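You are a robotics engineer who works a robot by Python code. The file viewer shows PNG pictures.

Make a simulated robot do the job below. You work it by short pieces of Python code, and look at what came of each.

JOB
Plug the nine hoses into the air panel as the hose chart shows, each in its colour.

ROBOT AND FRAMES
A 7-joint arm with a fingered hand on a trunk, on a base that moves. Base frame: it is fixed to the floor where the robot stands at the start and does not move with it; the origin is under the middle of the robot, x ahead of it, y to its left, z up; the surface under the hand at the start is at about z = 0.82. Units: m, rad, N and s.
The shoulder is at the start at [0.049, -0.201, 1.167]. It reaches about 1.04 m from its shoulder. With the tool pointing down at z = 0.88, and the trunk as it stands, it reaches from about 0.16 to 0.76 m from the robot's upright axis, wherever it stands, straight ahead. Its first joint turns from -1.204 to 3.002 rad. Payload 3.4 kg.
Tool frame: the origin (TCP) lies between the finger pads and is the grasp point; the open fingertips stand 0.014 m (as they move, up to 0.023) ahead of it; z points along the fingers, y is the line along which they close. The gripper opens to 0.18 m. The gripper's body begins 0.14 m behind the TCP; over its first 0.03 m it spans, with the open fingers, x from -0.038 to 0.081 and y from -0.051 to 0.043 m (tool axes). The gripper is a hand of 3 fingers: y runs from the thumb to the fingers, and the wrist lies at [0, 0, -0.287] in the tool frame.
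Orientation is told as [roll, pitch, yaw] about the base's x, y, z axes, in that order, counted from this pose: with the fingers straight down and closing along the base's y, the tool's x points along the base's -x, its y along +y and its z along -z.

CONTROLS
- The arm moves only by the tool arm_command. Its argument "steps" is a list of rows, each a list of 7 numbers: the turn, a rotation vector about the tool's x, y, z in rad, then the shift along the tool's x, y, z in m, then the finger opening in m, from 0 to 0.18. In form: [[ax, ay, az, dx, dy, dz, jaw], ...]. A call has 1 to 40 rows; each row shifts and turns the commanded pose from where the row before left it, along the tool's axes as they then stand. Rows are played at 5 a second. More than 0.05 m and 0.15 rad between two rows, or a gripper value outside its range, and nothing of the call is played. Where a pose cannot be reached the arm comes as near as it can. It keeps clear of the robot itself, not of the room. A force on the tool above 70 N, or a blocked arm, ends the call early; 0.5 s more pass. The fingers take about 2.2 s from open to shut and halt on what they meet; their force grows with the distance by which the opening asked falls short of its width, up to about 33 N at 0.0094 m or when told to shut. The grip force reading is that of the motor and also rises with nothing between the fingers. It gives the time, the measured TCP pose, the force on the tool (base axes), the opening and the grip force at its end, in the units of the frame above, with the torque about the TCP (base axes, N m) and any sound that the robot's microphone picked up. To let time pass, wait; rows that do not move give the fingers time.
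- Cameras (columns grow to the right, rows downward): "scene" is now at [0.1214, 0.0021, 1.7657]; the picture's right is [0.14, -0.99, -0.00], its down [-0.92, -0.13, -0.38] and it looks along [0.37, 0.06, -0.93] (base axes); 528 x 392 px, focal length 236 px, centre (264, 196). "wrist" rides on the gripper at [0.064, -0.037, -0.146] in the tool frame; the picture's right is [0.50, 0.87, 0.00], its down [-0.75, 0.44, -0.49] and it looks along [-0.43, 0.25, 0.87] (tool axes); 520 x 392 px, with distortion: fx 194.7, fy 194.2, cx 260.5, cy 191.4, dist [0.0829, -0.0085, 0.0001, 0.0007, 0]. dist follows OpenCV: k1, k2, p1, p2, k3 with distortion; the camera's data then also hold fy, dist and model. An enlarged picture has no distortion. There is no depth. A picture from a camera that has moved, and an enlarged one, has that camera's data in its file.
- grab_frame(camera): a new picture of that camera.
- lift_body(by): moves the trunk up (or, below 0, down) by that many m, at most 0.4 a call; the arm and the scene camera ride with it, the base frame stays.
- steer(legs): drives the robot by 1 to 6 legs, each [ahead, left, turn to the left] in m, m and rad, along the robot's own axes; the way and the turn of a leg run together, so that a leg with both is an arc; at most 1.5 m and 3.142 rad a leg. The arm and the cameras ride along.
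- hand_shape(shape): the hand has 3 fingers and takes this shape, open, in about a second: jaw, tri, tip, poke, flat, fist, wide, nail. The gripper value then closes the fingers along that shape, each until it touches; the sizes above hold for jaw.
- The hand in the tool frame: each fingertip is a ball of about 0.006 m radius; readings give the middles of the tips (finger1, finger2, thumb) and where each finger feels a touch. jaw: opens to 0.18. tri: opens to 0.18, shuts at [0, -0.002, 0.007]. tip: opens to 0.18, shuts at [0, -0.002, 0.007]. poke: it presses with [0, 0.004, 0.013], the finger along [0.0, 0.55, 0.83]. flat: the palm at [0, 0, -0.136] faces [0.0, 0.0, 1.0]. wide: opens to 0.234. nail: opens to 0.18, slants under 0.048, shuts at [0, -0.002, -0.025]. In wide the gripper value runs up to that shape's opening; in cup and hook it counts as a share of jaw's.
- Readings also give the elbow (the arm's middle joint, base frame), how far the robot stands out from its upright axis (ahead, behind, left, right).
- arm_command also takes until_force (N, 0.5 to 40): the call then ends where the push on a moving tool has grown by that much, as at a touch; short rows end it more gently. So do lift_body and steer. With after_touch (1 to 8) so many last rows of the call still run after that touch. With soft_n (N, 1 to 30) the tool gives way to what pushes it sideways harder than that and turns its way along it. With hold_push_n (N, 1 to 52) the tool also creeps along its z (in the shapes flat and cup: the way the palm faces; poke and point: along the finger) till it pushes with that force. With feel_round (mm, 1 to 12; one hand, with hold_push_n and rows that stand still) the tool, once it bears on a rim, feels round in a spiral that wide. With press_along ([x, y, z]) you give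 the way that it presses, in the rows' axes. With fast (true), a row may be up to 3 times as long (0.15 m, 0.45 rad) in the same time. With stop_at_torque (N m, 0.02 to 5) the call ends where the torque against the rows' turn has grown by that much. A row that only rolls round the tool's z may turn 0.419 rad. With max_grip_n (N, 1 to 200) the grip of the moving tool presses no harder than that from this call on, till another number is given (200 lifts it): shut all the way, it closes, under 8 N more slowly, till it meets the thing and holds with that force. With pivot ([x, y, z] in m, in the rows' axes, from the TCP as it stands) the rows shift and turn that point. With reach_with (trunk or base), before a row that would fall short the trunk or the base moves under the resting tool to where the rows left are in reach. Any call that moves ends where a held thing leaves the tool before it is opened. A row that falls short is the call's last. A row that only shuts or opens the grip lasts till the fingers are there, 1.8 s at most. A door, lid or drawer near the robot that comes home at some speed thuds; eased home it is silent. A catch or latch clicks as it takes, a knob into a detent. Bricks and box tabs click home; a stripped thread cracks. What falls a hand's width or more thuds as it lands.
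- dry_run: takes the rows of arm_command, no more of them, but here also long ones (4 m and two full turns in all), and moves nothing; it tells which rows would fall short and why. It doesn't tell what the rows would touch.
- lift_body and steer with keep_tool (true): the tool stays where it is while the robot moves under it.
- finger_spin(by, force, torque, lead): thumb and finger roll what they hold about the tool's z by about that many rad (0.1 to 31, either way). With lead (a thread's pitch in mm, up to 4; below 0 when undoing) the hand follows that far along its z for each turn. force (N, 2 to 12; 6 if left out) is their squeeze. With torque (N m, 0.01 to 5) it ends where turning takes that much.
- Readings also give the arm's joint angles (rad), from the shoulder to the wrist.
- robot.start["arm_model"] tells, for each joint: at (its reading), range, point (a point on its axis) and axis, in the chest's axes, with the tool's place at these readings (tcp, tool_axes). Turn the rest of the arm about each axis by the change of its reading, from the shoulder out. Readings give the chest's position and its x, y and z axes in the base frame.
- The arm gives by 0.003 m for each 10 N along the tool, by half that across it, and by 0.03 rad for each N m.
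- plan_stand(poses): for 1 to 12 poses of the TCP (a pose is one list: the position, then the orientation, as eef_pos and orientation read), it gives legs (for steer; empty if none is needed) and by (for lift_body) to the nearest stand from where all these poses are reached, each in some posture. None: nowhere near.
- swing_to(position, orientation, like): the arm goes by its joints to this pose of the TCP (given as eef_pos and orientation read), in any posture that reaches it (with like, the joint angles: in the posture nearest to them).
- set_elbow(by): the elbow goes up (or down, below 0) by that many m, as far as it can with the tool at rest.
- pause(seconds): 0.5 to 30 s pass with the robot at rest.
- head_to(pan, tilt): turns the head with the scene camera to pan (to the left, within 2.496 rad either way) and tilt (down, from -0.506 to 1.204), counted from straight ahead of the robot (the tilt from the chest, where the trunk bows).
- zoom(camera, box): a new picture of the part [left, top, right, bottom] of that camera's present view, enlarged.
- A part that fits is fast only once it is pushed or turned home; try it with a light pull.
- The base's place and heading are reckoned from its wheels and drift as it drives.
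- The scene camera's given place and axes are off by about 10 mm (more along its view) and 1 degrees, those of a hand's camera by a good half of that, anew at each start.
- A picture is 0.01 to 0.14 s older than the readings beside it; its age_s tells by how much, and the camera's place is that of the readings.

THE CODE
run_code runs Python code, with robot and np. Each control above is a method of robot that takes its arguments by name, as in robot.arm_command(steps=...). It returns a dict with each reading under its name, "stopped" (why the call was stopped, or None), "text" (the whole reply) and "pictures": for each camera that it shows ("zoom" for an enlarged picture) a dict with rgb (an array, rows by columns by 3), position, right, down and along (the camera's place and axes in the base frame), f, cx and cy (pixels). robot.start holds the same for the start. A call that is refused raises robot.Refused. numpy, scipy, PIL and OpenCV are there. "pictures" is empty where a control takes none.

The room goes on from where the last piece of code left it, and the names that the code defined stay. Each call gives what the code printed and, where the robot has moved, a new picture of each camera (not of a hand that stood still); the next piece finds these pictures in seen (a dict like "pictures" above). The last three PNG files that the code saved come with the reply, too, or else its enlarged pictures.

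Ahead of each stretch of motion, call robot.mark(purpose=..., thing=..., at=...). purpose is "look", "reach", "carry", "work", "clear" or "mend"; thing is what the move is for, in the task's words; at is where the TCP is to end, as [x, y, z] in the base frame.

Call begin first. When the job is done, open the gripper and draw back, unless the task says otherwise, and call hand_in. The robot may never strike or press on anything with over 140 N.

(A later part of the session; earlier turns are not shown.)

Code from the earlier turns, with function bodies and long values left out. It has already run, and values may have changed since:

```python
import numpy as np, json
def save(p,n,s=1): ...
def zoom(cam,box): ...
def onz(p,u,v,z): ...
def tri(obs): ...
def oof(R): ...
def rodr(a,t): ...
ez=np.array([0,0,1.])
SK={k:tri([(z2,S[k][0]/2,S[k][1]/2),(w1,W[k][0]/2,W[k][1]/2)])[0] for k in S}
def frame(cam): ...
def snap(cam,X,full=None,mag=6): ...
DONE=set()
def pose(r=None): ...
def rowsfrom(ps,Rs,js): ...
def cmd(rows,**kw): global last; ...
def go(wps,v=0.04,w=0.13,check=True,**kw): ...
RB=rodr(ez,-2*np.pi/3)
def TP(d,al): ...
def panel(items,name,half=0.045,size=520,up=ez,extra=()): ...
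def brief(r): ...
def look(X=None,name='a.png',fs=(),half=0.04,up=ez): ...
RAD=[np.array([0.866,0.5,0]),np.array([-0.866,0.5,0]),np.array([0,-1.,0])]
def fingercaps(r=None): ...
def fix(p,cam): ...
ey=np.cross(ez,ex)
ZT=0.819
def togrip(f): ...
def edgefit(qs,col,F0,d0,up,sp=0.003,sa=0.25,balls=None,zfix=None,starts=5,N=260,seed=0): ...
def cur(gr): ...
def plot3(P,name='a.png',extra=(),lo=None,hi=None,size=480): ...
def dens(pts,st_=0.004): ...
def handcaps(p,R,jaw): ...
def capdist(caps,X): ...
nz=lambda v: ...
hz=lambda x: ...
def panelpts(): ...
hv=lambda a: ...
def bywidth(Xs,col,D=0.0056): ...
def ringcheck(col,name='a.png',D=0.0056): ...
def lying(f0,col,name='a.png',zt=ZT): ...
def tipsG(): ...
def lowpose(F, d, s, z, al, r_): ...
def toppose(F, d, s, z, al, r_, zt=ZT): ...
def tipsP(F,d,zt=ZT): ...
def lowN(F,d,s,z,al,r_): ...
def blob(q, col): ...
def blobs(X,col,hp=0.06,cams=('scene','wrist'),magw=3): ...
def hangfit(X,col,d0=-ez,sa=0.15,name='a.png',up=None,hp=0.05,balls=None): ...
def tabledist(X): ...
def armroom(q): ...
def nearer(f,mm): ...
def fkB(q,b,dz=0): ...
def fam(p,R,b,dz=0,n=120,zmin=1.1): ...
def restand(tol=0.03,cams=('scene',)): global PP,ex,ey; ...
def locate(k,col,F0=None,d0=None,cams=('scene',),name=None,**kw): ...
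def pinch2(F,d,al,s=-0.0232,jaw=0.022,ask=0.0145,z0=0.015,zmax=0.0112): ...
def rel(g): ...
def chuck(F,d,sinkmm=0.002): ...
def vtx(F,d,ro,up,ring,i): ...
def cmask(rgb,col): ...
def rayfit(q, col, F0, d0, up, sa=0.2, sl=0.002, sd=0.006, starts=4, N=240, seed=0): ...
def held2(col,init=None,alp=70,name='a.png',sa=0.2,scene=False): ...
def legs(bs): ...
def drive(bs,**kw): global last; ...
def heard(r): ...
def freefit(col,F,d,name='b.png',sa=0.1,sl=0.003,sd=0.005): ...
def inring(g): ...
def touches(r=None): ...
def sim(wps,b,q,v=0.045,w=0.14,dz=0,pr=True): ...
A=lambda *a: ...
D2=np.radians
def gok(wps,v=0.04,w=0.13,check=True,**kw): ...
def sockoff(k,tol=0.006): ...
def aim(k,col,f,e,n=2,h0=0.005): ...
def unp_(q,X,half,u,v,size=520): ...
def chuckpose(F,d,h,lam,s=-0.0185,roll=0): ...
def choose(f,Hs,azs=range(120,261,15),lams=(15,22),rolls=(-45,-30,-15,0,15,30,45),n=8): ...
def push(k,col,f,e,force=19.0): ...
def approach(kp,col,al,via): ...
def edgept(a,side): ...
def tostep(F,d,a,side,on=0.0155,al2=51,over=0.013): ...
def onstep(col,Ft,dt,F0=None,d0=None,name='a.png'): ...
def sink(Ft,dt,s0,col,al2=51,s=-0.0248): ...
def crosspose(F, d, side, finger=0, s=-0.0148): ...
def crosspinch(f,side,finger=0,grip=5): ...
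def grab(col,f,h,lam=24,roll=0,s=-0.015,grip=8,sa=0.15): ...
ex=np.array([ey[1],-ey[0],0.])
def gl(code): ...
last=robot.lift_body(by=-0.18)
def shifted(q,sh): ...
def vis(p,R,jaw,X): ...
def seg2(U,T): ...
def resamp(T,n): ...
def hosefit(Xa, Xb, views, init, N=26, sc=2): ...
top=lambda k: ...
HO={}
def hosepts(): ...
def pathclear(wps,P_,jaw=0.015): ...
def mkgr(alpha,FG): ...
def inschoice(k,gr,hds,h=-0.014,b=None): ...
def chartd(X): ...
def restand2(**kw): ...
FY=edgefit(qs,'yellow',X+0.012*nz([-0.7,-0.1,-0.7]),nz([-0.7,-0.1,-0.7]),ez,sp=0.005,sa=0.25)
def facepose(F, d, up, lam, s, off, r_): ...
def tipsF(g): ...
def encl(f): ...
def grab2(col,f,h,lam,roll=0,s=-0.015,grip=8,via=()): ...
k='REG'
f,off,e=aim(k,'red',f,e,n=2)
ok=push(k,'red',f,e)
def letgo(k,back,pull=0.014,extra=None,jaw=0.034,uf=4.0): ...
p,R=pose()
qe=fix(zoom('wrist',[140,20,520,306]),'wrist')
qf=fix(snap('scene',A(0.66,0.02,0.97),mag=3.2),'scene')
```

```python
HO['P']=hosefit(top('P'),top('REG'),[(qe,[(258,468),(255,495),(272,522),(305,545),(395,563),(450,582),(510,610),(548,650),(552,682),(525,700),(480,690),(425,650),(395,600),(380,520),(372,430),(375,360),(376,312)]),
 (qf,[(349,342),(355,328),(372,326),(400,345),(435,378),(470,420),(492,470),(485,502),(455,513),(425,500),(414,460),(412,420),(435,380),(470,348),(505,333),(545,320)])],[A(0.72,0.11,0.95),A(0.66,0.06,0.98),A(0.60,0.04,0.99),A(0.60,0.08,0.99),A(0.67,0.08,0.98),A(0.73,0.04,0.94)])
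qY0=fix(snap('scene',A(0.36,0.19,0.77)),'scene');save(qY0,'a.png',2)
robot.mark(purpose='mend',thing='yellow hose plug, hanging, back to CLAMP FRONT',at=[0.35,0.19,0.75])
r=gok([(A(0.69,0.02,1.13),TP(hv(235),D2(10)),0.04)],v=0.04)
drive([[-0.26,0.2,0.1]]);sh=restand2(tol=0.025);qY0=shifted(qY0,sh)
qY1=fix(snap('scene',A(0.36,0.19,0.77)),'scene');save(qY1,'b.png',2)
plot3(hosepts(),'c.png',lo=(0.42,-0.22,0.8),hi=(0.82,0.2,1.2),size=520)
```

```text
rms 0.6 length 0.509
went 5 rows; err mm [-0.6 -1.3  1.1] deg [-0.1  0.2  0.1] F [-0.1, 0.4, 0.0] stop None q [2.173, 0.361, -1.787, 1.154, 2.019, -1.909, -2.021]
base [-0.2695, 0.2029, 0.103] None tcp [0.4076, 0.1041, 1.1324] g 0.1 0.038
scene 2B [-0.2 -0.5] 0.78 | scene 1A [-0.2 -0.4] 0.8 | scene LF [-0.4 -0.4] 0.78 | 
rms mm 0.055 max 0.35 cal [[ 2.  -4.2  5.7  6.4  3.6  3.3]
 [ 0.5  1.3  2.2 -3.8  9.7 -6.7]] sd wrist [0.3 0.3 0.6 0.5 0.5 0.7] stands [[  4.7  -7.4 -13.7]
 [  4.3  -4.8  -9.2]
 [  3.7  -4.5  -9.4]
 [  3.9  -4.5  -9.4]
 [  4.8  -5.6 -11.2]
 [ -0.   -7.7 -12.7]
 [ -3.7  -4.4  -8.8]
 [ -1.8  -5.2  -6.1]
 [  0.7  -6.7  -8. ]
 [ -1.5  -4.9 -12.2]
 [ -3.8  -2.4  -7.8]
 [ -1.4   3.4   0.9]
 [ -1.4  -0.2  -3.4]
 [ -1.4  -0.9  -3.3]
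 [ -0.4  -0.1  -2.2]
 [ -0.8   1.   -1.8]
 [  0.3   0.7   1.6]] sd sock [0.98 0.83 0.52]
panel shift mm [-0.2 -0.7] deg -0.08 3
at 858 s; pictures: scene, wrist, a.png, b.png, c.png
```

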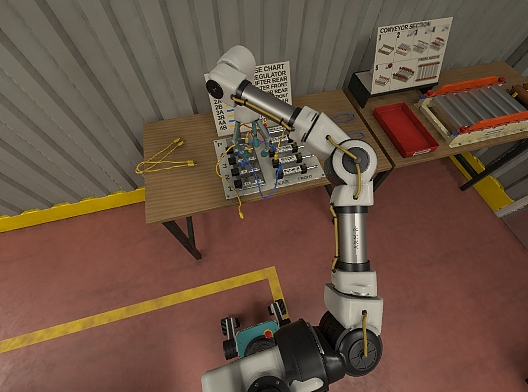

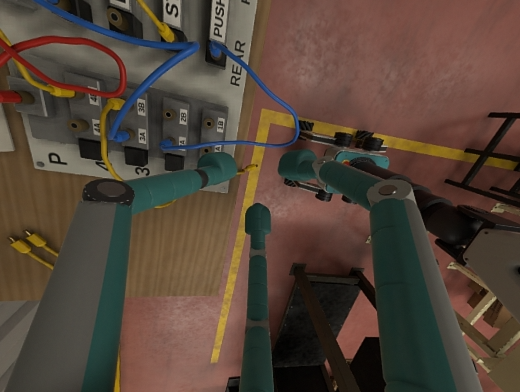

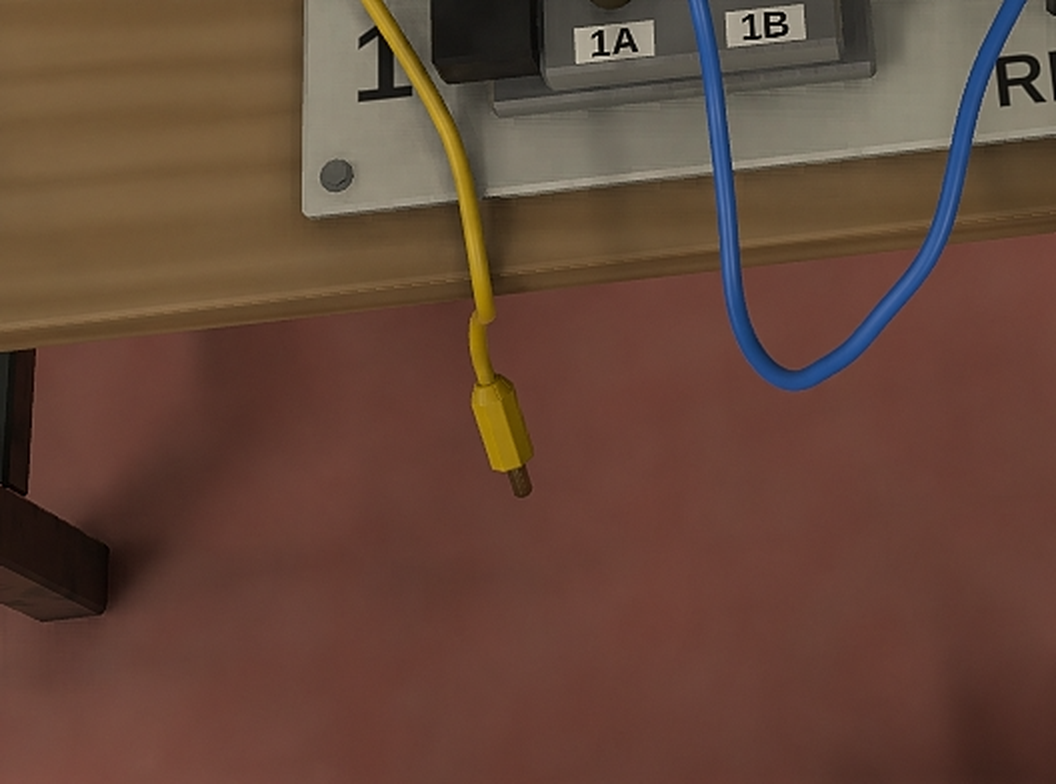

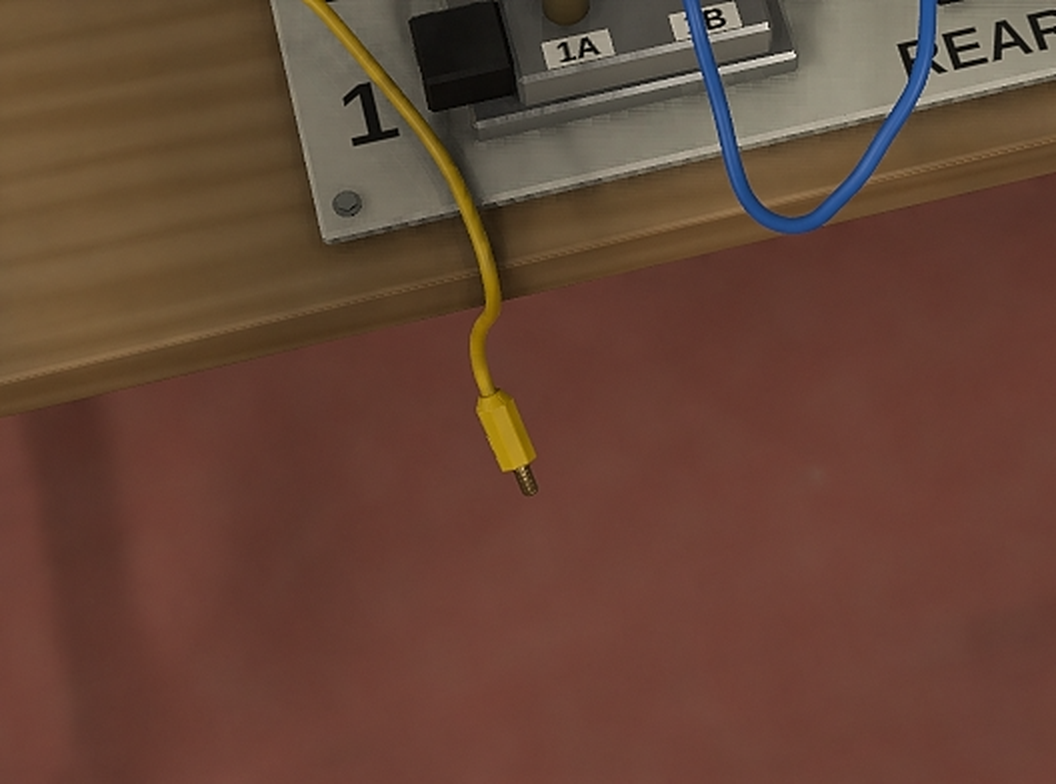

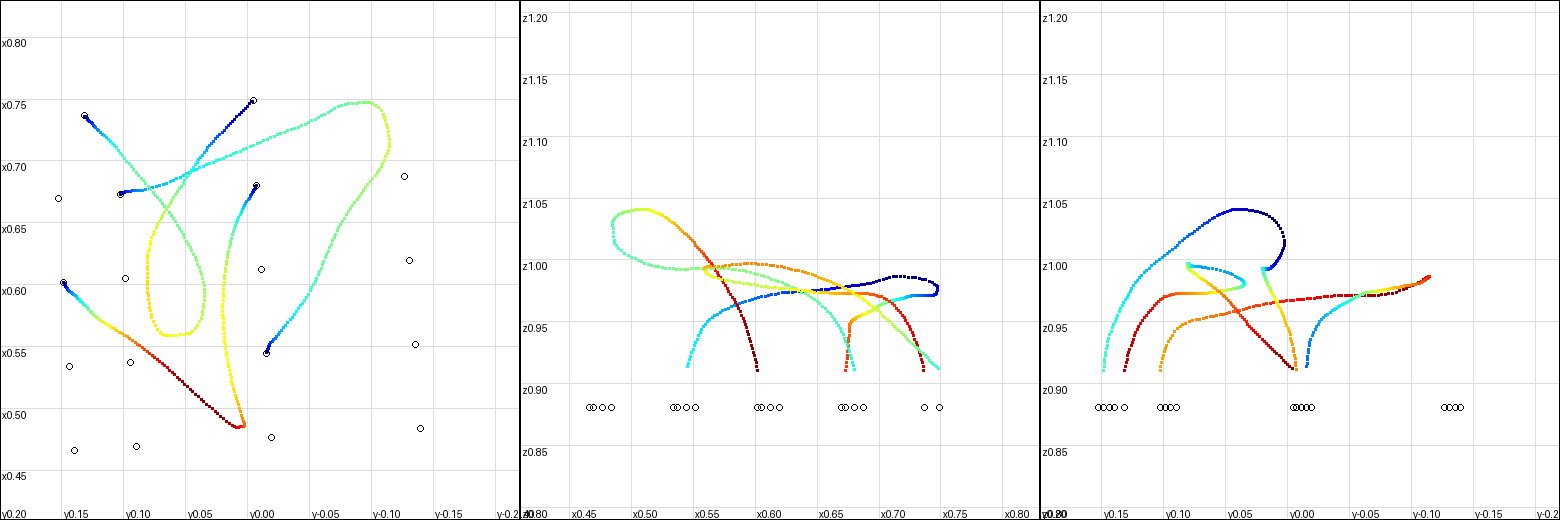

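```python
C,e=tri([(qY0,*blob(qY0,'yellow')[:2]),(qY1,*blob(qY1,'yellow')[:2])]);print(C,e)
qw=fix(snap('wrist',C,mag=6),'wrist');save(qw,'b.png',2)
FY=edgefit([qY0,qY1],'yellow',C+0.014*FY[1],FY[1],ez,sp=0.004,sa=0.2);print(FY);panel([(q,[FY],FY[0]-0.015*FY[1]) for q in (qY0,qY1,qw)],'a.png',half=0.04)
HY=hosefit(FY[0]-0.03*FY[1],onz(qY1,425/2,125/2,0.86),[(qY0,[(488,380),(478,345),(478,320),(487,315),(478,260),(465,180),(440,110)]),(qY1,[(488,393),(478,355),(483,325),(494,305),(485,255),(460,190),(425,125)])],[A(0.375,0.198,0.78),A(0.37,0.195,0.82),A(0.39,0.2,0.845)],N=12);print(HY.round(3))
```

```text
[0.3496393  0.19041163 0.74279545] [np.float64(0.0002711159093006682), np.float64(0.00027111590930062774)]
scores [np.float64(37.8), np.float64(37.8), np.float64(37.8), np.float64(37.8), np.float64(37.5)] tip spread mm [0.  0.1 0.1 0.1 0.3] ang [0.  0.1 0.1 0.1 0.1]
(array([0.33998477, 0.18782584, 0.73087641]), array([-0.70713179, -0.18624452, -0.68211261]), np.float64(0.881397666174778))
rms 0.63 length 0.149
[[0.361 0.193 0.751]
 [0.369 0.196 0.762]
 [0.374 0.195 0.774]
 [0.375 0.192 0.788]
 [0.375 0.187 0.8  ]
 [0.379 0.186 0.813]
 [0.389 0.187 0.822]
 [0.402 0.189 0.826]
 [0.415 0.192 0.828]
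 [0.426 0.196 0.835]
 [0.43  0.199 0.847]
 [0.425 0.2   0.86 ]]
at 858 s; pictures: b.png, a.png
```

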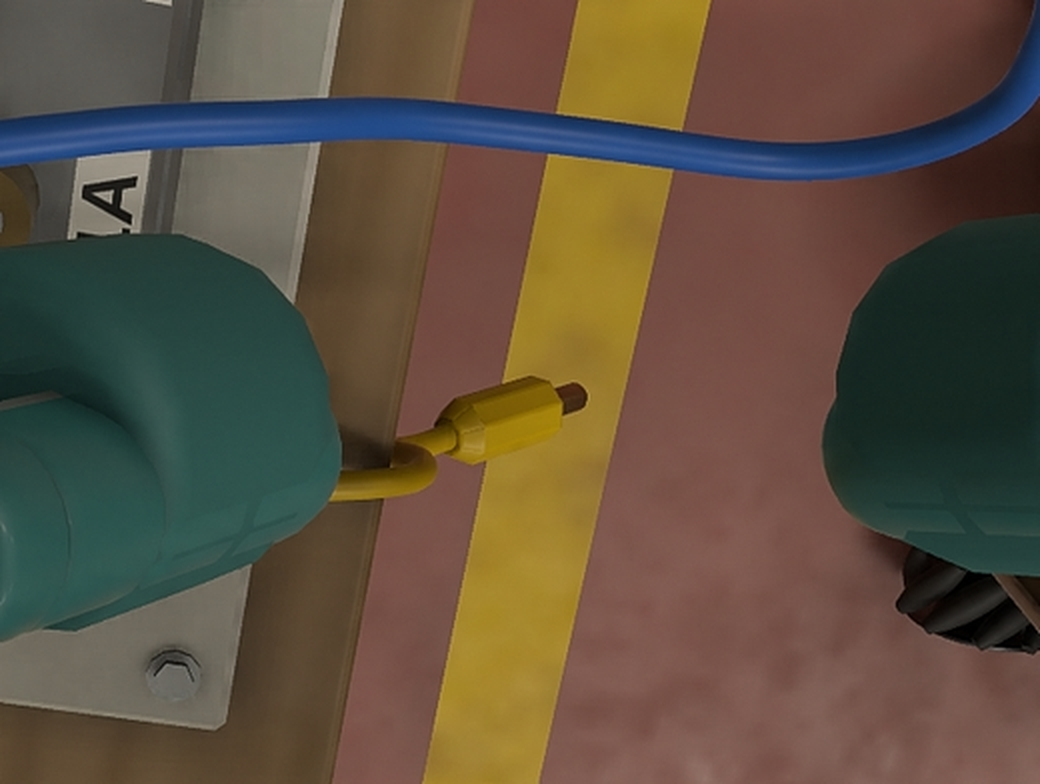

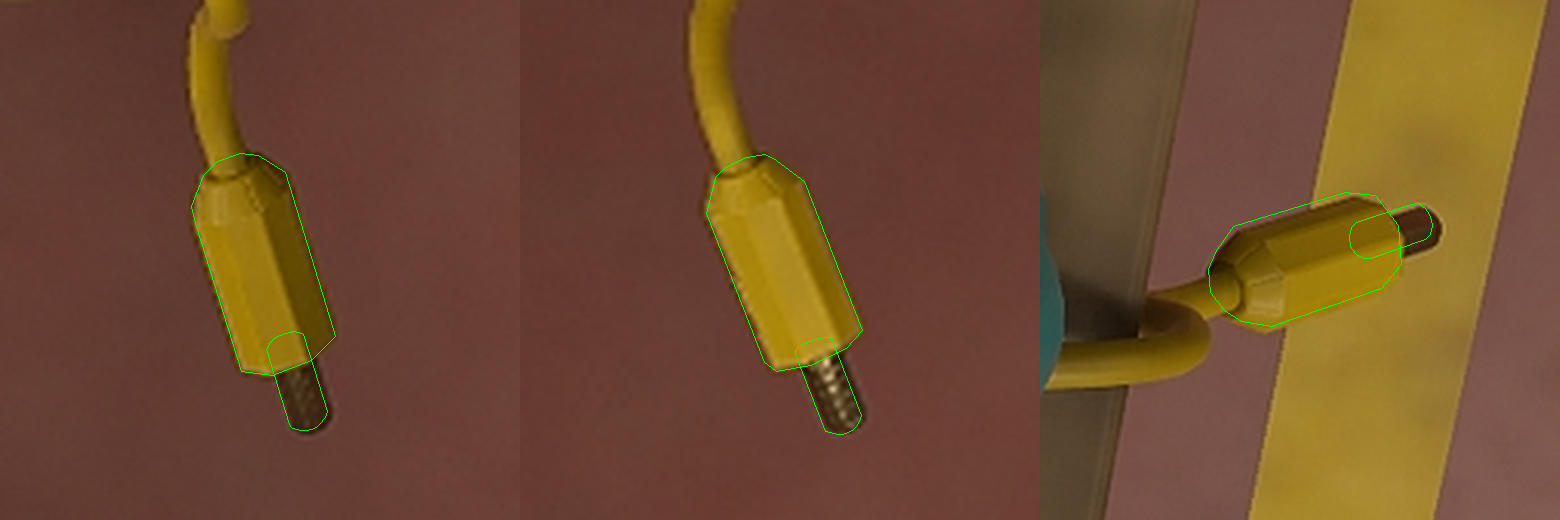

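```python
EDGE=A(0.3755,0.298,ZT)-SK['PF']
def slabd(X):
    X=np.atleast_2d(X);a_=-(X-SK['PF']-EDGE)@ex
    d1=np.hypot(np.maximum(a_,0),np.maximum(np.maximum(X[:,2]-ZT,0.792-X[:,2]),0));d2=np.hypot(np.maximum(a_+0.02,0),np.maximum(np.maximum(X[:,2]-0.792,0.765-X[:,2]),0));return np.minimum(d1,d2)
def capslab(caps): return min((slabd(a+np.linspace(0,1,9)[:,None]*(b-a))-r_).min() for a,b,r_ in caps)
HYd=dens(HY,0.003)[3:];out=[];qc=np.array(last['joint angles'])
for az in range(120,271,15):
  for lam in range(34,62,3):
    for ro in range(-40,41,10):
        pc,Rc=chuckpose(FY[0],FY[1],hv(az)+0.0*ez,lam,-0.015,ro);c=handcaps(pc,Rc,0.028);a=capslab(c)
        if a>0: out.append((lam,az,ro,a*1000,capdist(c,HYd).min()*1000-3,np.degrees(np.arctan2(*(-(Rc@RB.T)[[1,0],1])))%360,*Rc[:,2]))
out.sort(key=lambda t:(t[0],-t[3]));print(np.array(out[:25]).round(2))
```

```text
[[ 52.   195.    10.     3.34   8.01 184.94   0.08   0.03  -1.  ]
 [ 52.   180.     0.     1.96  11.91 181.85   0.12  -0.26  -0.96]
 [ 52.   180.   -10.     1.79   7.4  191.51   0.12  -0.26  -0.96]
 [ 52.   165.   -20.     0.96  -6.24 188.47   0.09  -0.5   -0.86]
 [ 55.   195.    10.     7.74   7.93 184.87   0.13   0.04  -0.99]
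 [ 55.   180.     0.     6.85  11.98 182.66   0.17  -0.26  -0.95]
 [ 55.   180.   -10.     5.73   8.11 192.36   0.17  -0.26  -0.95]
 [ 55.   165.   -20.     4.8   -4.16 189.92   0.14  -0.51  -0.85]
 [ 55.   195.    20.     2.42   4.06 174.79   0.13   0.04  -0.99]
 [ 55.   165.   -10.     0.56   4.33 181.31   0.14  -0.51  -0.85]
 [ 58.   180.     0.    11.78  12.11 183.48   0.22  -0.26  -0.94]
 [ 58.   195.    10.    11.46   7.92 184.77   0.18   0.05  -0.98]
 [ 58.   180.   -10.     8.97   9.21 193.24   0.22  -0.26  -0.94]
 [ 58.   165.   -20.     8.58  -1.6  191.43   0.19  -0.51  -0.84]
 [ 58.   195.    20.     6.73   3.86 174.61   0.18   0.05  -0.98]
 [ 58.   150.   -20.     5.53   1.44 182.15   0.12  -0.69  -0.71]
 [ 58.   165.   -10.     5.2    6.58 182.86   0.19  -0.51  -0.84]
 [ 58.   195.     0.     4.32  11.82 194.95   0.18   0.05  -0.98]
 [ 58.   180.    10.     3.81   8.24 173.51   0.22  -0.26  -0.94]
 [ 58.   180.   -20.     2.85   1.06 202.84   0.22  -0.26  -0.94]
 [ 58.   150.   -30.     2.47  -4.97 189.32   0.12  -0.69  -0.71]
 [ 58.   210.    30.     2.45  -0.53 177.63   0.06   0.34  -0.94]
 [ 58.   165.   -30.     1.29  -8.18 199.83   0.19  -0.51  -0.84]
 [ 61.   180.     0.    15.61  12.28 184.32   0.28  -0.25  -0.93]
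 [ 61.   195.    10.    14.57   7.98 184.64   0.23   0.07  -0.97]]
at 858 s; pictures: none, as the robot has not moved
```

```python
def chuck3(F,d,h,lam,roll,s,y):
    _,R=chuckpose(F,d,h,lam,s,roll);_,R_=chuckpose(F,d,h,lam,s,0);return F+s*d-(R_@RB.T)@np.array([0,y,0.007]),R
def ballsP(f,p,R,jaw):
    t=np.array([p+R@((jaw/2+0.006)*rh+0.007*ez) for rh in RAD]);return ((t-f[0])@f[1]*1000).round(1),(np.linalg.norm(np.cross(t-f[0],f[1]),axis=1)*1000).round(1)
for lam in (52,55,58,61):
    for s_,y_ in ((-0.02,0.002),(-0.024,0.0),(-0.024,0.003),(-0.028,0.003)):
        pc,Rc=chuck3(FY[0],FY[1],hv(186),lam,4,s_,y_)
        print(lam,s_,y_,[round(capslab(handcaps(pc,Rc,j))*1000,1) for j in (0.042,0.016)],round(capdist(handcaps(pc,Rc,0.042),HYd).min()*1000-3,1),*ballsP(FY,pc,Rc,0.042))
```

```text
52 -0.02 0.002 [np.float64(-2.7), np.float64(0.4)] 13.9 [  2.8 -30.3 -27.8] [17.9 23.8 25. ]
52 -0.024 0.0 [np.float64(-6.7), np.float64(-3.2)] 13.9 [ -2.8 -35.9 -33.3] [16.7 24.2 25.3]
52 -0.024 0.003 [np.float64(-3.8), np.float64(-0.3)] 13.3 [ -0.4 -33.5 -31. ] [18.5 23.6 24.9]
52 -0.028 0.003 [np.float64(-6.5), np.float64(-2.8)] 13.3 [ -4.4 -37.5 -35. ] [18.5 23.6 24.9]
55 -0.02 0.002 [np.float64(1.3), np.float64(5.0)] 13.6 [  3.7 -30.7 -28.1] [16.7 23.6 24.9]
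55 -0.024 0.0 [np.float64(-3.5), np.float64(1.0)] 13.6 [ -1.9 -36.4 -33.7] [15.6 24.  25.2]
55 -0.024 0.003 [np.float64(-0.6), np.float64(3.9)] 13.1 [  0.5 -33.9 -31.2] [17.3 23.4 24.8]
55 -0.028 0.003 [np.float64(-3.5), np.float64(1.3)] 13.1 [ -3.5 -37.9 -35.2] [17.3 23.4 24.8]
58 -0.02 0.002 [np.float64(4.2), np.float64(9.5)] 13.3 [  4.5 -31.1 -28.3] [15.4 23.4 24.8]
58 -0.024 0.0 [np.float64(-0.8), np.float64(4.7)] 13.3 [ -1.2 -36.8 -34. ] [14.4 23.8 25.1]
58 -0.024 0.003 [np.float64(2.2), np.float64(7.6)] 12.8 [  1.4 -34.3 -31.5] [16.  23.3 24.7]
58 -0.028 0.003 [np.float64(-1.1), np.float64(4.6)] 12.9 [ -2.6 -38.3 -35.5] [16.  23.3 24.7]
61 -0.02 0.002 [np.float64(7.0), np.float64(12.4)] 13.0 [  5.3 -31.5 -28.6] [14.2 23.3 24.7]
61 -0.024 0.0 [np.float64(1.6), np.float64(7.2)] 13.1 [ -0.4 -37.2 -34.4] [13.2 23.6 24.9]
61 -0.024 0.003 [np.float64(4.6), np.float64(10.2)] 12.6 [  2.2 -34.6 -31.7] [14.6 23.1 24.6]
61 -0.028 0.003 [np.float64(1.5), np.float64(7.2)] 12.8 [ -1.8 -38.6 -35.7] [14.6 23.1 24.6]
at 858 s; pictures: none, as the robot has not moved
```

```python
qe=fix(zoom('wrist',[100,20,340,201]),'wrist');save(qe,'a.png',2);qf=fix(snap('scene',A(0.42,0.07,0.93),mag=6),'scene');save(qf,'b.png',2)
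```

```text
at 858 s; pictures: a.png, b.png
```

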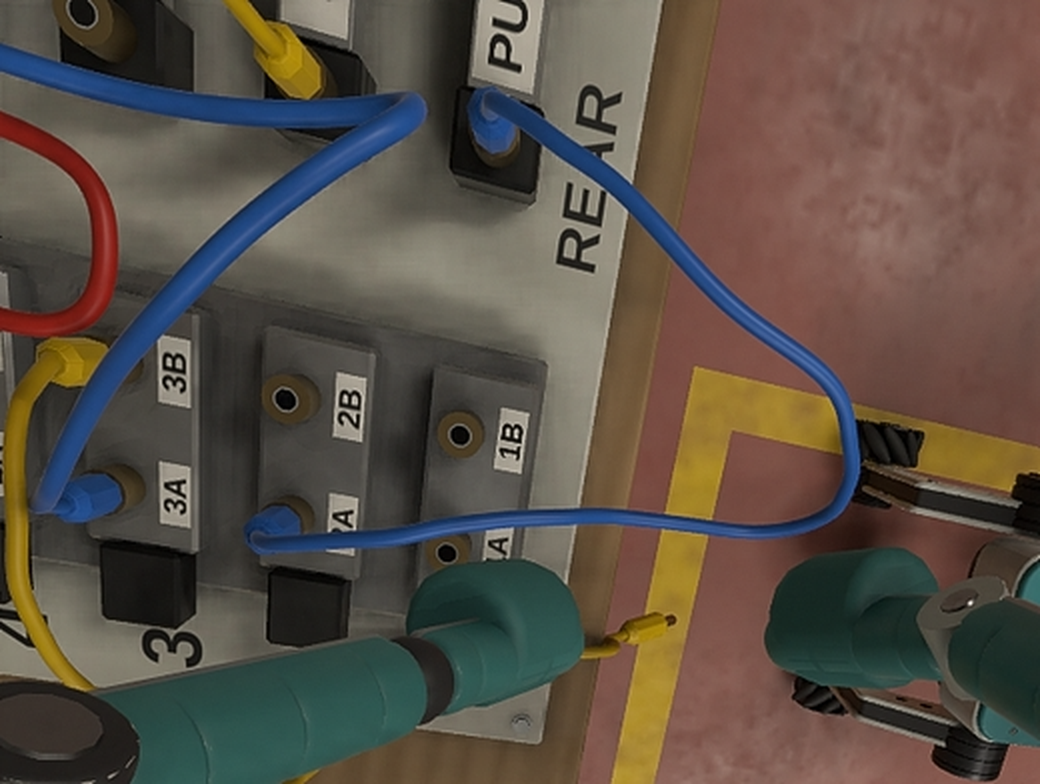

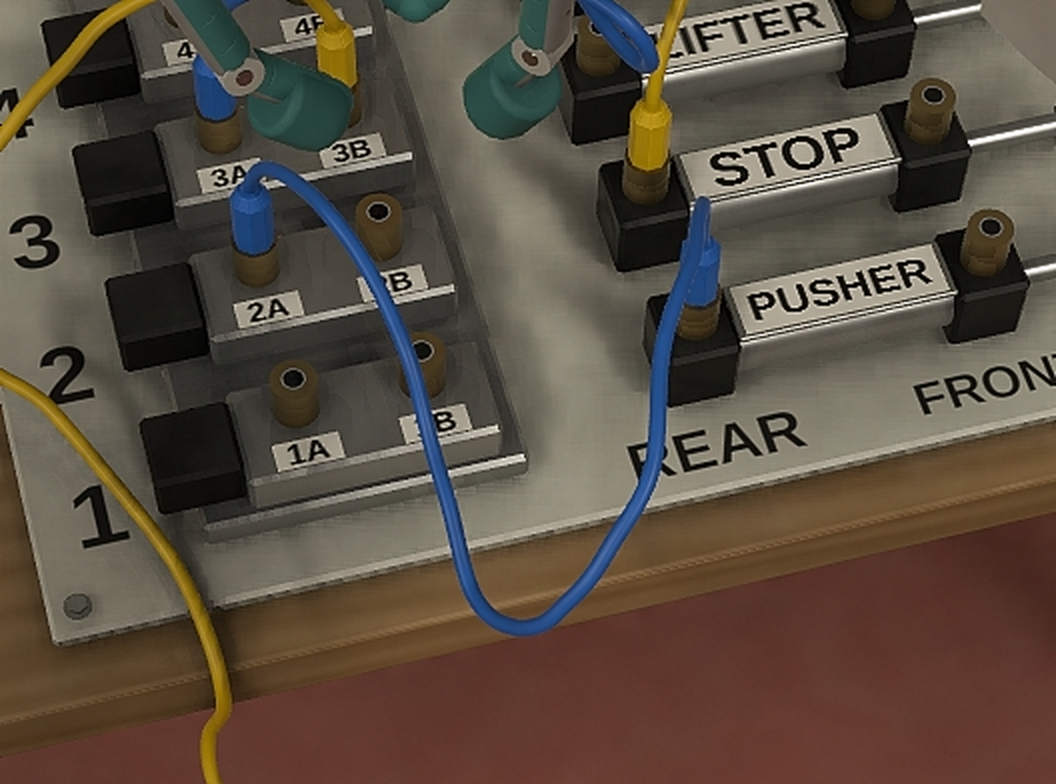

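```python
HO['2A']=hosefit(top('2A'),top('PR'),[(qe,[(268,527),(255,538),(280,545),(380,537),(480,522),(600,517),(720,528),(800,526),(843,497),(850,440),(825,380),(750,320),(680,255),(610,182),(540,128),(492,97),(488,115)]),
 (qf,[(252,195),(258,172),(285,180),(335,222),(380,290),(415,385),(440,480),(462,565),(485,612),(525,629),(565,605),(615,545),(652,475),(660,390),(675,310),(700,215),(703,235)])],[A(0.52,0.135,0.94),A(0.42,0.11,0.94),A(0.32,0.09,0.93),A(0.32,0.04,0.93),A(0.42,-0.01,0.95),A(0.47,-0.02,0.94)])
print(HO['2A'][::2].round(3))
def handcaps(p,R,jaw):
    rr=jaw/2+0.006;fake={'eef_pos':p,'orientation':oof(R),'fingertips':[rr*rh+0.007*ez for rh in RAD]};caps=fingercaps(fake)
    # palm, camera, and its bracket with the cable
    return caps+[(p+R@[0,0,-0.185],p+R@[0,0,-0.28],0.05),(p+R@[0.064,-0.037,-0.16],p+R@[0.064,-0.037,-0.165],0.024),(p+R@[0.064,-0.037,-0.175],p+R@[0.04,-0.023,-0.2],0.02)]
pc,Rc=chuck3(FY[0],FY[1],hv(186),56,4,-0.025,0.003)
W=[(A(0.30,0.22,1.08),TP(hv(205),D2(5)),None),(A(0.29,0.235,0.92),TP(hv(188),D2(-5)),None),(pc+[-0.06,0.025,0.03],Rc,0.04),(pc+[-0.03,0,0.003],Rc,0.04,0.02)]
print(pathclear(W,hosepts(),0.04));qq=sim(W,np.array(last['robot x, y, heading']),np.array(last['joint angles']));print(capdist(handcaps(pc,Rc,0.04),hosepts()).min(),armroom(qq))
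```

```text
rms 0.6 length 0.503
[[ 0.534  0.144  0.911]
 [ 0.514  0.135  0.944]
 [ 0.48   0.12   0.959]
 [ 0.443  0.106  0.953]
 [ 0.408  0.1    0.934]
 [ 0.372  0.098  0.915]
 [ 0.334  0.09   0.911]
 [ 0.321  0.066  0.937]
 [ 0.341  0.038  0.958]
 [ 0.377  0.024  0.966]
 [ 0.415  0.009  0.97 ]
 [ 0.45  -0.007  0.961]
 [ 0.474 -0.018  0.931]]
[123, 138, 152, 163, 167, 170, 173, 176, 177, 178, 176, 173, 168, 161, 153, 144, 135, 126, 119, 113, 107, 101, 97, 94, 91, 89, 85, 83, 81, 82, 83, 84, 79, 64]
16 rows; end [ 1.93  0.33 -2.29  1.9   1.42 -1.05 -0.46  0.    1.24] min margins [0.74 0.7  0.28 0.52 0.71 0.15 1.19] err 0.0 elbow 1.24
0.04963375075521854 [0.402, 0.182, 0.048]
at 858 s; pictures: none, as the robot has not moved
```

```python
r=gok(W,v=0.04);g=freefit('yellow',FY[0],FY[1],name='b.png',sa=0.08,sl=0.003,sd=0.003)
```

```text
went 16 rows; err mm [ 1.6 -1.7 -0.6] deg [0.  0.2 0. ] F [0.3, 1.2, -0.5] stop None q [1.866, 0.375, -2.206, 1.93, 1.351, -1.141, -0.443]
scores [39.2, 39.2, 39.2] ang [0.  0.1 0. ] F [0.3379 0.1872 0.736 ] d [-0.74 -0.21 -0.63] moved [-2.  -0.6  5.1]
at 863 s; pictures: scene, wrist, b.png
```

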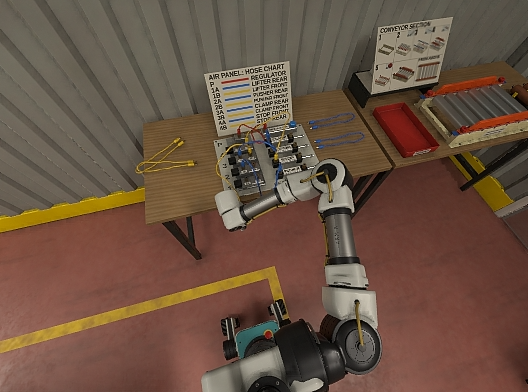

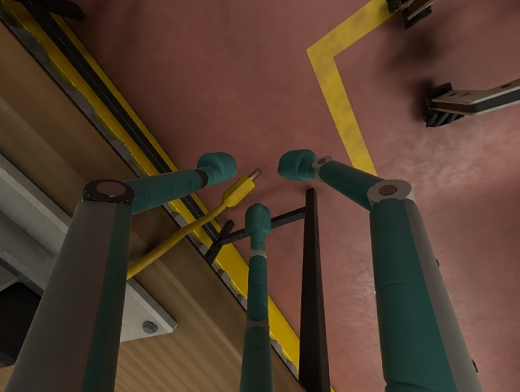

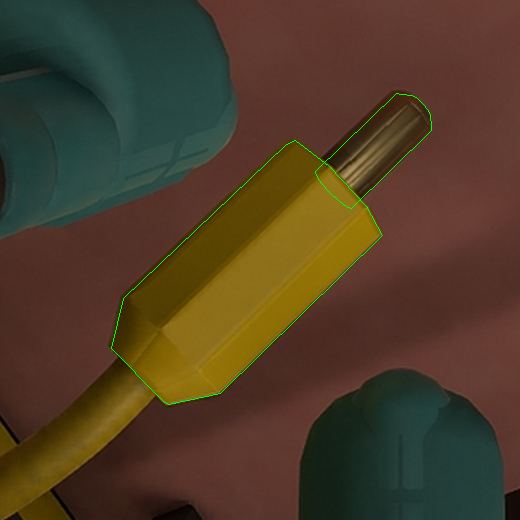

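```python
Fm=g[0]+0.3*(FY[0]-g[0]);dm=nz(g[1]+FY[1]);RGc=Rc@RB.T;pc=Fm-0.0235*dm-RGc@np.array([0,0.003,0.007]);print(capslab(handcaps(pc,Rc,0.038)),ballsP((Fm,dm),pc,Rc,0.038))
r=go([(pc,Rc,0.038)],v=0.008,until_force=3,check=False);brief(r)
g=freefit('yellow',Fm,dm,name='b.png',sa=0.1,sl=0.003,sd=0.003);print(ballsP(g,*pose(),0.038))
```

```text
0.002346133389800345 (array([  0.1, -33.1, -29.9]), array([15.1, 21.6, 22.8]))
went 4 rows; err mm [-1.6 -0.4 -0.6] deg [-0.   0.  -0.1] F [-0.1, -0.9, 0.1] stop None q [1.847, 0.358, -2.192, 1.838, 1.386, -1.136, -0.522]
  p [0.3498, 0.1924, 0.7556] F [-0.1, -0.9, 0.1] T [0.0, 0.04, 0.0] w 0.0365 g 0.1
  tipsG [[0.8, -24.7, 7.7], [22.7, 12.5, 8.4], [-21.9, 12.1, 7.8]]
scores [33.6, 33.5, 33.3] ang [0.  0.1 0.5] F [0.3383 0.1877 0.7351] d [-0.73 -0.2  -0.65] moved [-0.3  0.3  0.7]
(array([  2. , -31.2, -28. ]), array([15. , 21.2, 23.1]))
at 864 s; pictures: scene, wrist, b.png
```

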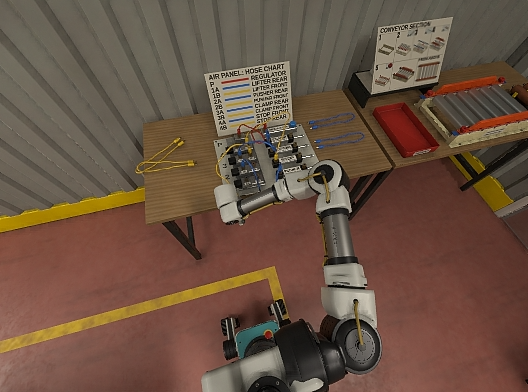

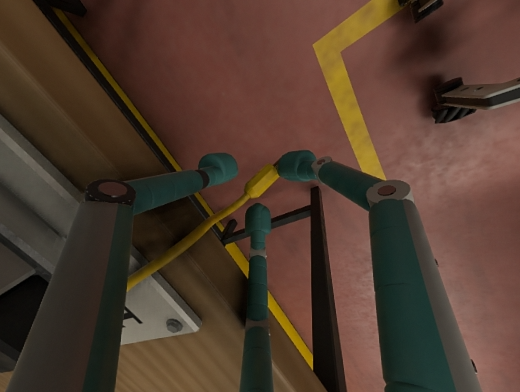

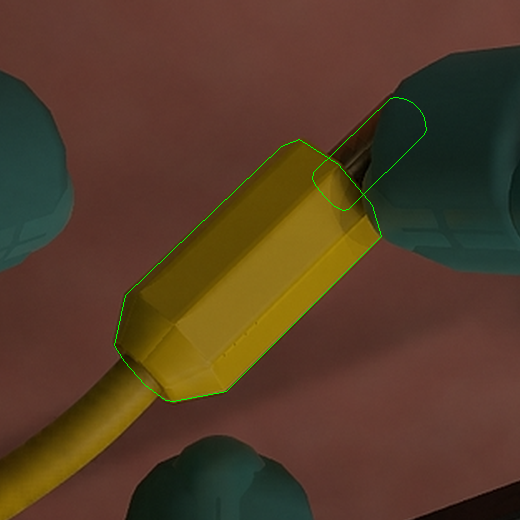

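```python
p,R=pose();p2=p+[0.0015,-0.0008,0.0015]
r=cmd(rowsfrom([p,p2,p2],[R]*3,[0,0.034,0.0]),max_grip_n=6);brief(r)
f=held2('yellow',init=(g[0]+[0.01,0,-0.002],nz(g[1]+[0.2,0,-0.2])),sa=0.3);print(encl(f))
```

```text
p [0.3516, 0.1926, 0.7576] F [-0.2, 0.0, -0.3] T [-0.04, -0.02, -0.03] w 0.0131 g 2.9
  tipsG [[0.4, -5.5, 6.3], [12.4, 5.5, 7.2], [-10.5, 6.0, 6.2]]
  touchG [[0.5, -3.2, 11.3], [7.9, 7.0, 8.4], [-6.5, 6.9, 7.8]]
scores [16.3, 16.3, 16.2, 15.7] ang [0.  0.4 0.2 0.2] k 0.974 | tilt 38.4 G: F [-1.6 -8.2 28.4] alpha 43.8 side -5.5 ball dist [14.1 13.  12.9] ball s [-17.4 -25.9 -24.7]
-6.0
at 866 s; pictures: scene, wrist, a.png
```

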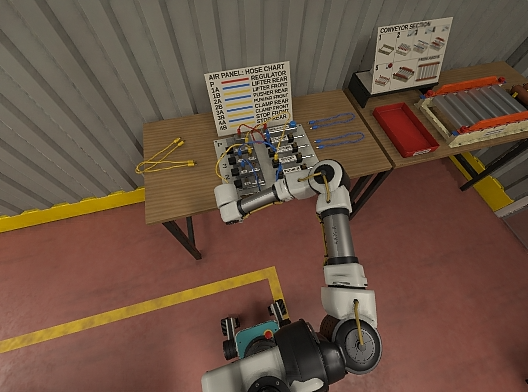

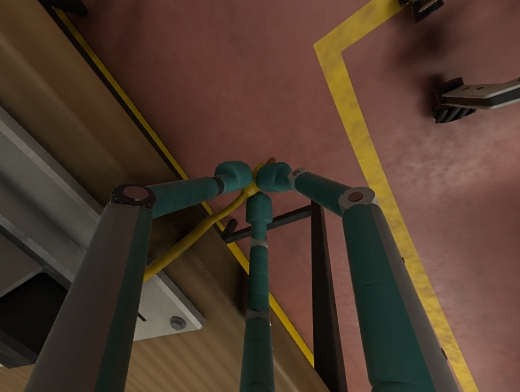

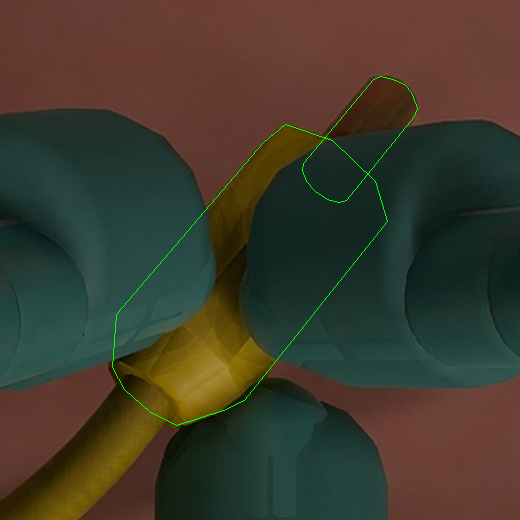

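```python
p,R=pose();gr=togrip(f);X=f[0]-0.03*f[1];W=[]
for fr_ in (0.5,1.0):
    Y=rodr(ey,-np.radians(52*fr_));W.append((X+fr_*A(-0.008,0,-0.006)+Y@(p-X),Y@R,None))
print((W[-1][1]@gr[1]).round(2),W[-1][1][:,2].round(2),capslab(handcaps(*W[-1][:2],0.015)),pathclear(W,hosepts()));sim(W,np.array(last['robot x, y, heading']),np.array(last['joint angles']))
robot.mark(purpose='mend',thing='yellow hose end, bent so the plug hangs upright',at=W[-1][0].tolist())
r=gok(W,v=0.012,w=0.12,max_grip_n=4);brief(r);f=held2('yellow',init=cur(gr),sa=0.3);save(frame('wrist'),'b.png',2)
```

```text
[ 0.27 -0.18 -0.95] [ 0.88 -0.1  -0.46] 0.03885084561598334 [52, 58, 65, 72, 79, 82, 85, 88, 92, 95, 99, 103, 108, 112, 117, 122]
7 rows; end [ 1.59  0.27 -2.55  2.    0.17 -1.63  0.42  0.    1.11] min margins [1.11 0.67 0.02 0.44 1.68 0.38 2.58] err 0.0 elbow 1.11
went 8 rows; err mm [ 1.4 -0.3 -0.3] deg [ 0.1 -0.3  0.3] F [0.3, -0.7, -0.1] stop None q [1.292, 0.449, -2.206, 1.963, -0.056, -1.691, 0.075]
  p [0.3463, 0.1924, 0.7378] F [0.3, -0.7, -0.1] T [-0.03, -0.03, 0.02] w 0.0 g 3.6
  tipsG [[0.7, -5.5, 7.1], [4.7, 2.9, 7.1], [-5.2, 3.2, 8.2]]
scores [-0.2, -0.3, -0.5, -0.5] ang [0.  2.5 2.8 4.9] k 0.972 | tilt 15.1 G: F [ 3.6 -8.9 28.2] alpha 42.9 side 4.8 ball dist [13.2  8.   9.4] ball s [-17.  -22.8 -23.1]
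at 868 s; pictures: scene, wrist, a.png, b.png
```

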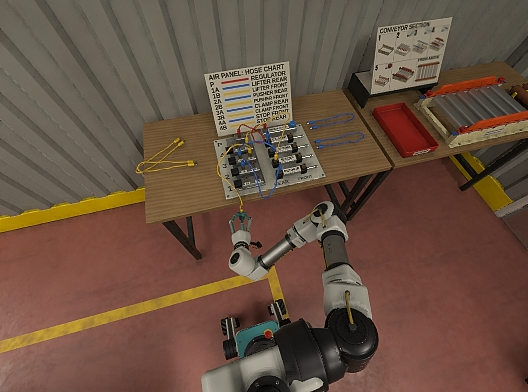

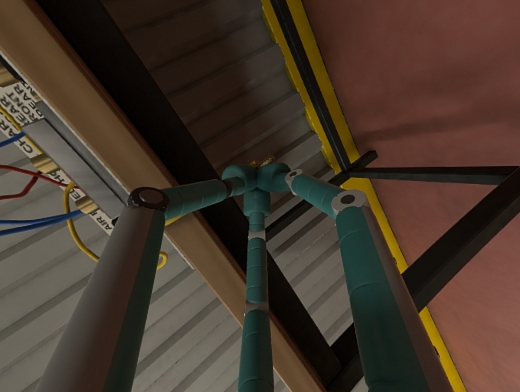

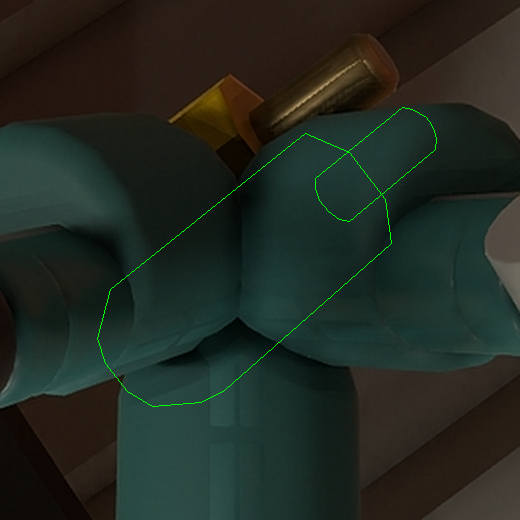

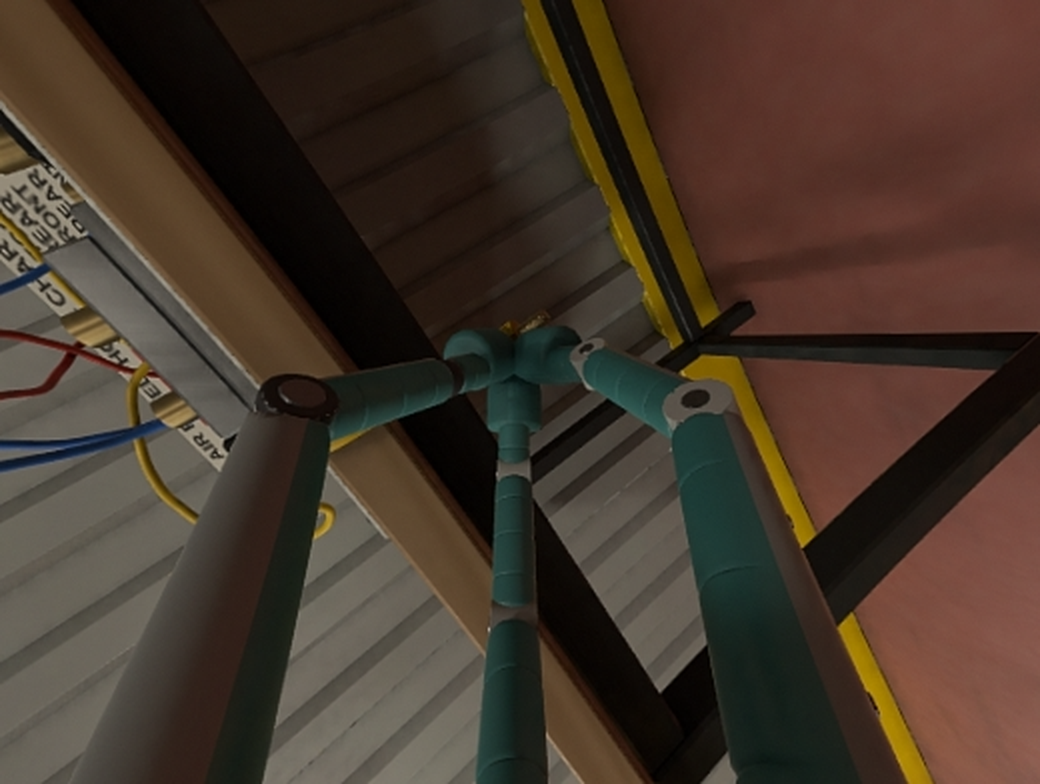

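```python
p,R=pose();r=gok([(p+[-0.03,0,0.0],R,0.04)],v=0.015)
qs=[fix(snap('scene',g[0]),'scene'),fix(snap('wrist',g[0]-0.012*g[1],mag=3.5),'wrist')]
g=edgefit(qs,'yellow',g[0]+[0.005,0,-0.003],nz(g[1]+[0.1,0,-0.1]),ez,sp=0.006,sa=0.25);print(g,np.degrees(np.arccos(-g[1][2])));panel([(q,[g],g[0]-0.015*g[1]) for q in qs],'a.png',half=0.05)
```

```text
went 3 rows; err mm [-2.  -0.6 -0.7] deg [0. 0. 0.] F [-0.7, 0.6, 0.4] stop None q [1.243, 0.456, -2.197, 2.019, -0.099, -1.766, 0.063]
scores [np.float64(32.4), np.float64(31.9), np.float64(29.4), np.float64(25.0), np.float64(13.3)] tip spread mm [ 0.   0.1  0.1  5.4 20.7] ang [ 0.   0.3  0.2  7.8 32.4]
(array([0.3419426 , 0.18197257, 0.72700719]), array([-0.6949546 , -0.21141088, -0.68727254]), np.float64(0.7159017358518484)) 46.585406993440465
at 869 s; pictures: scene, wrist, a.png
```

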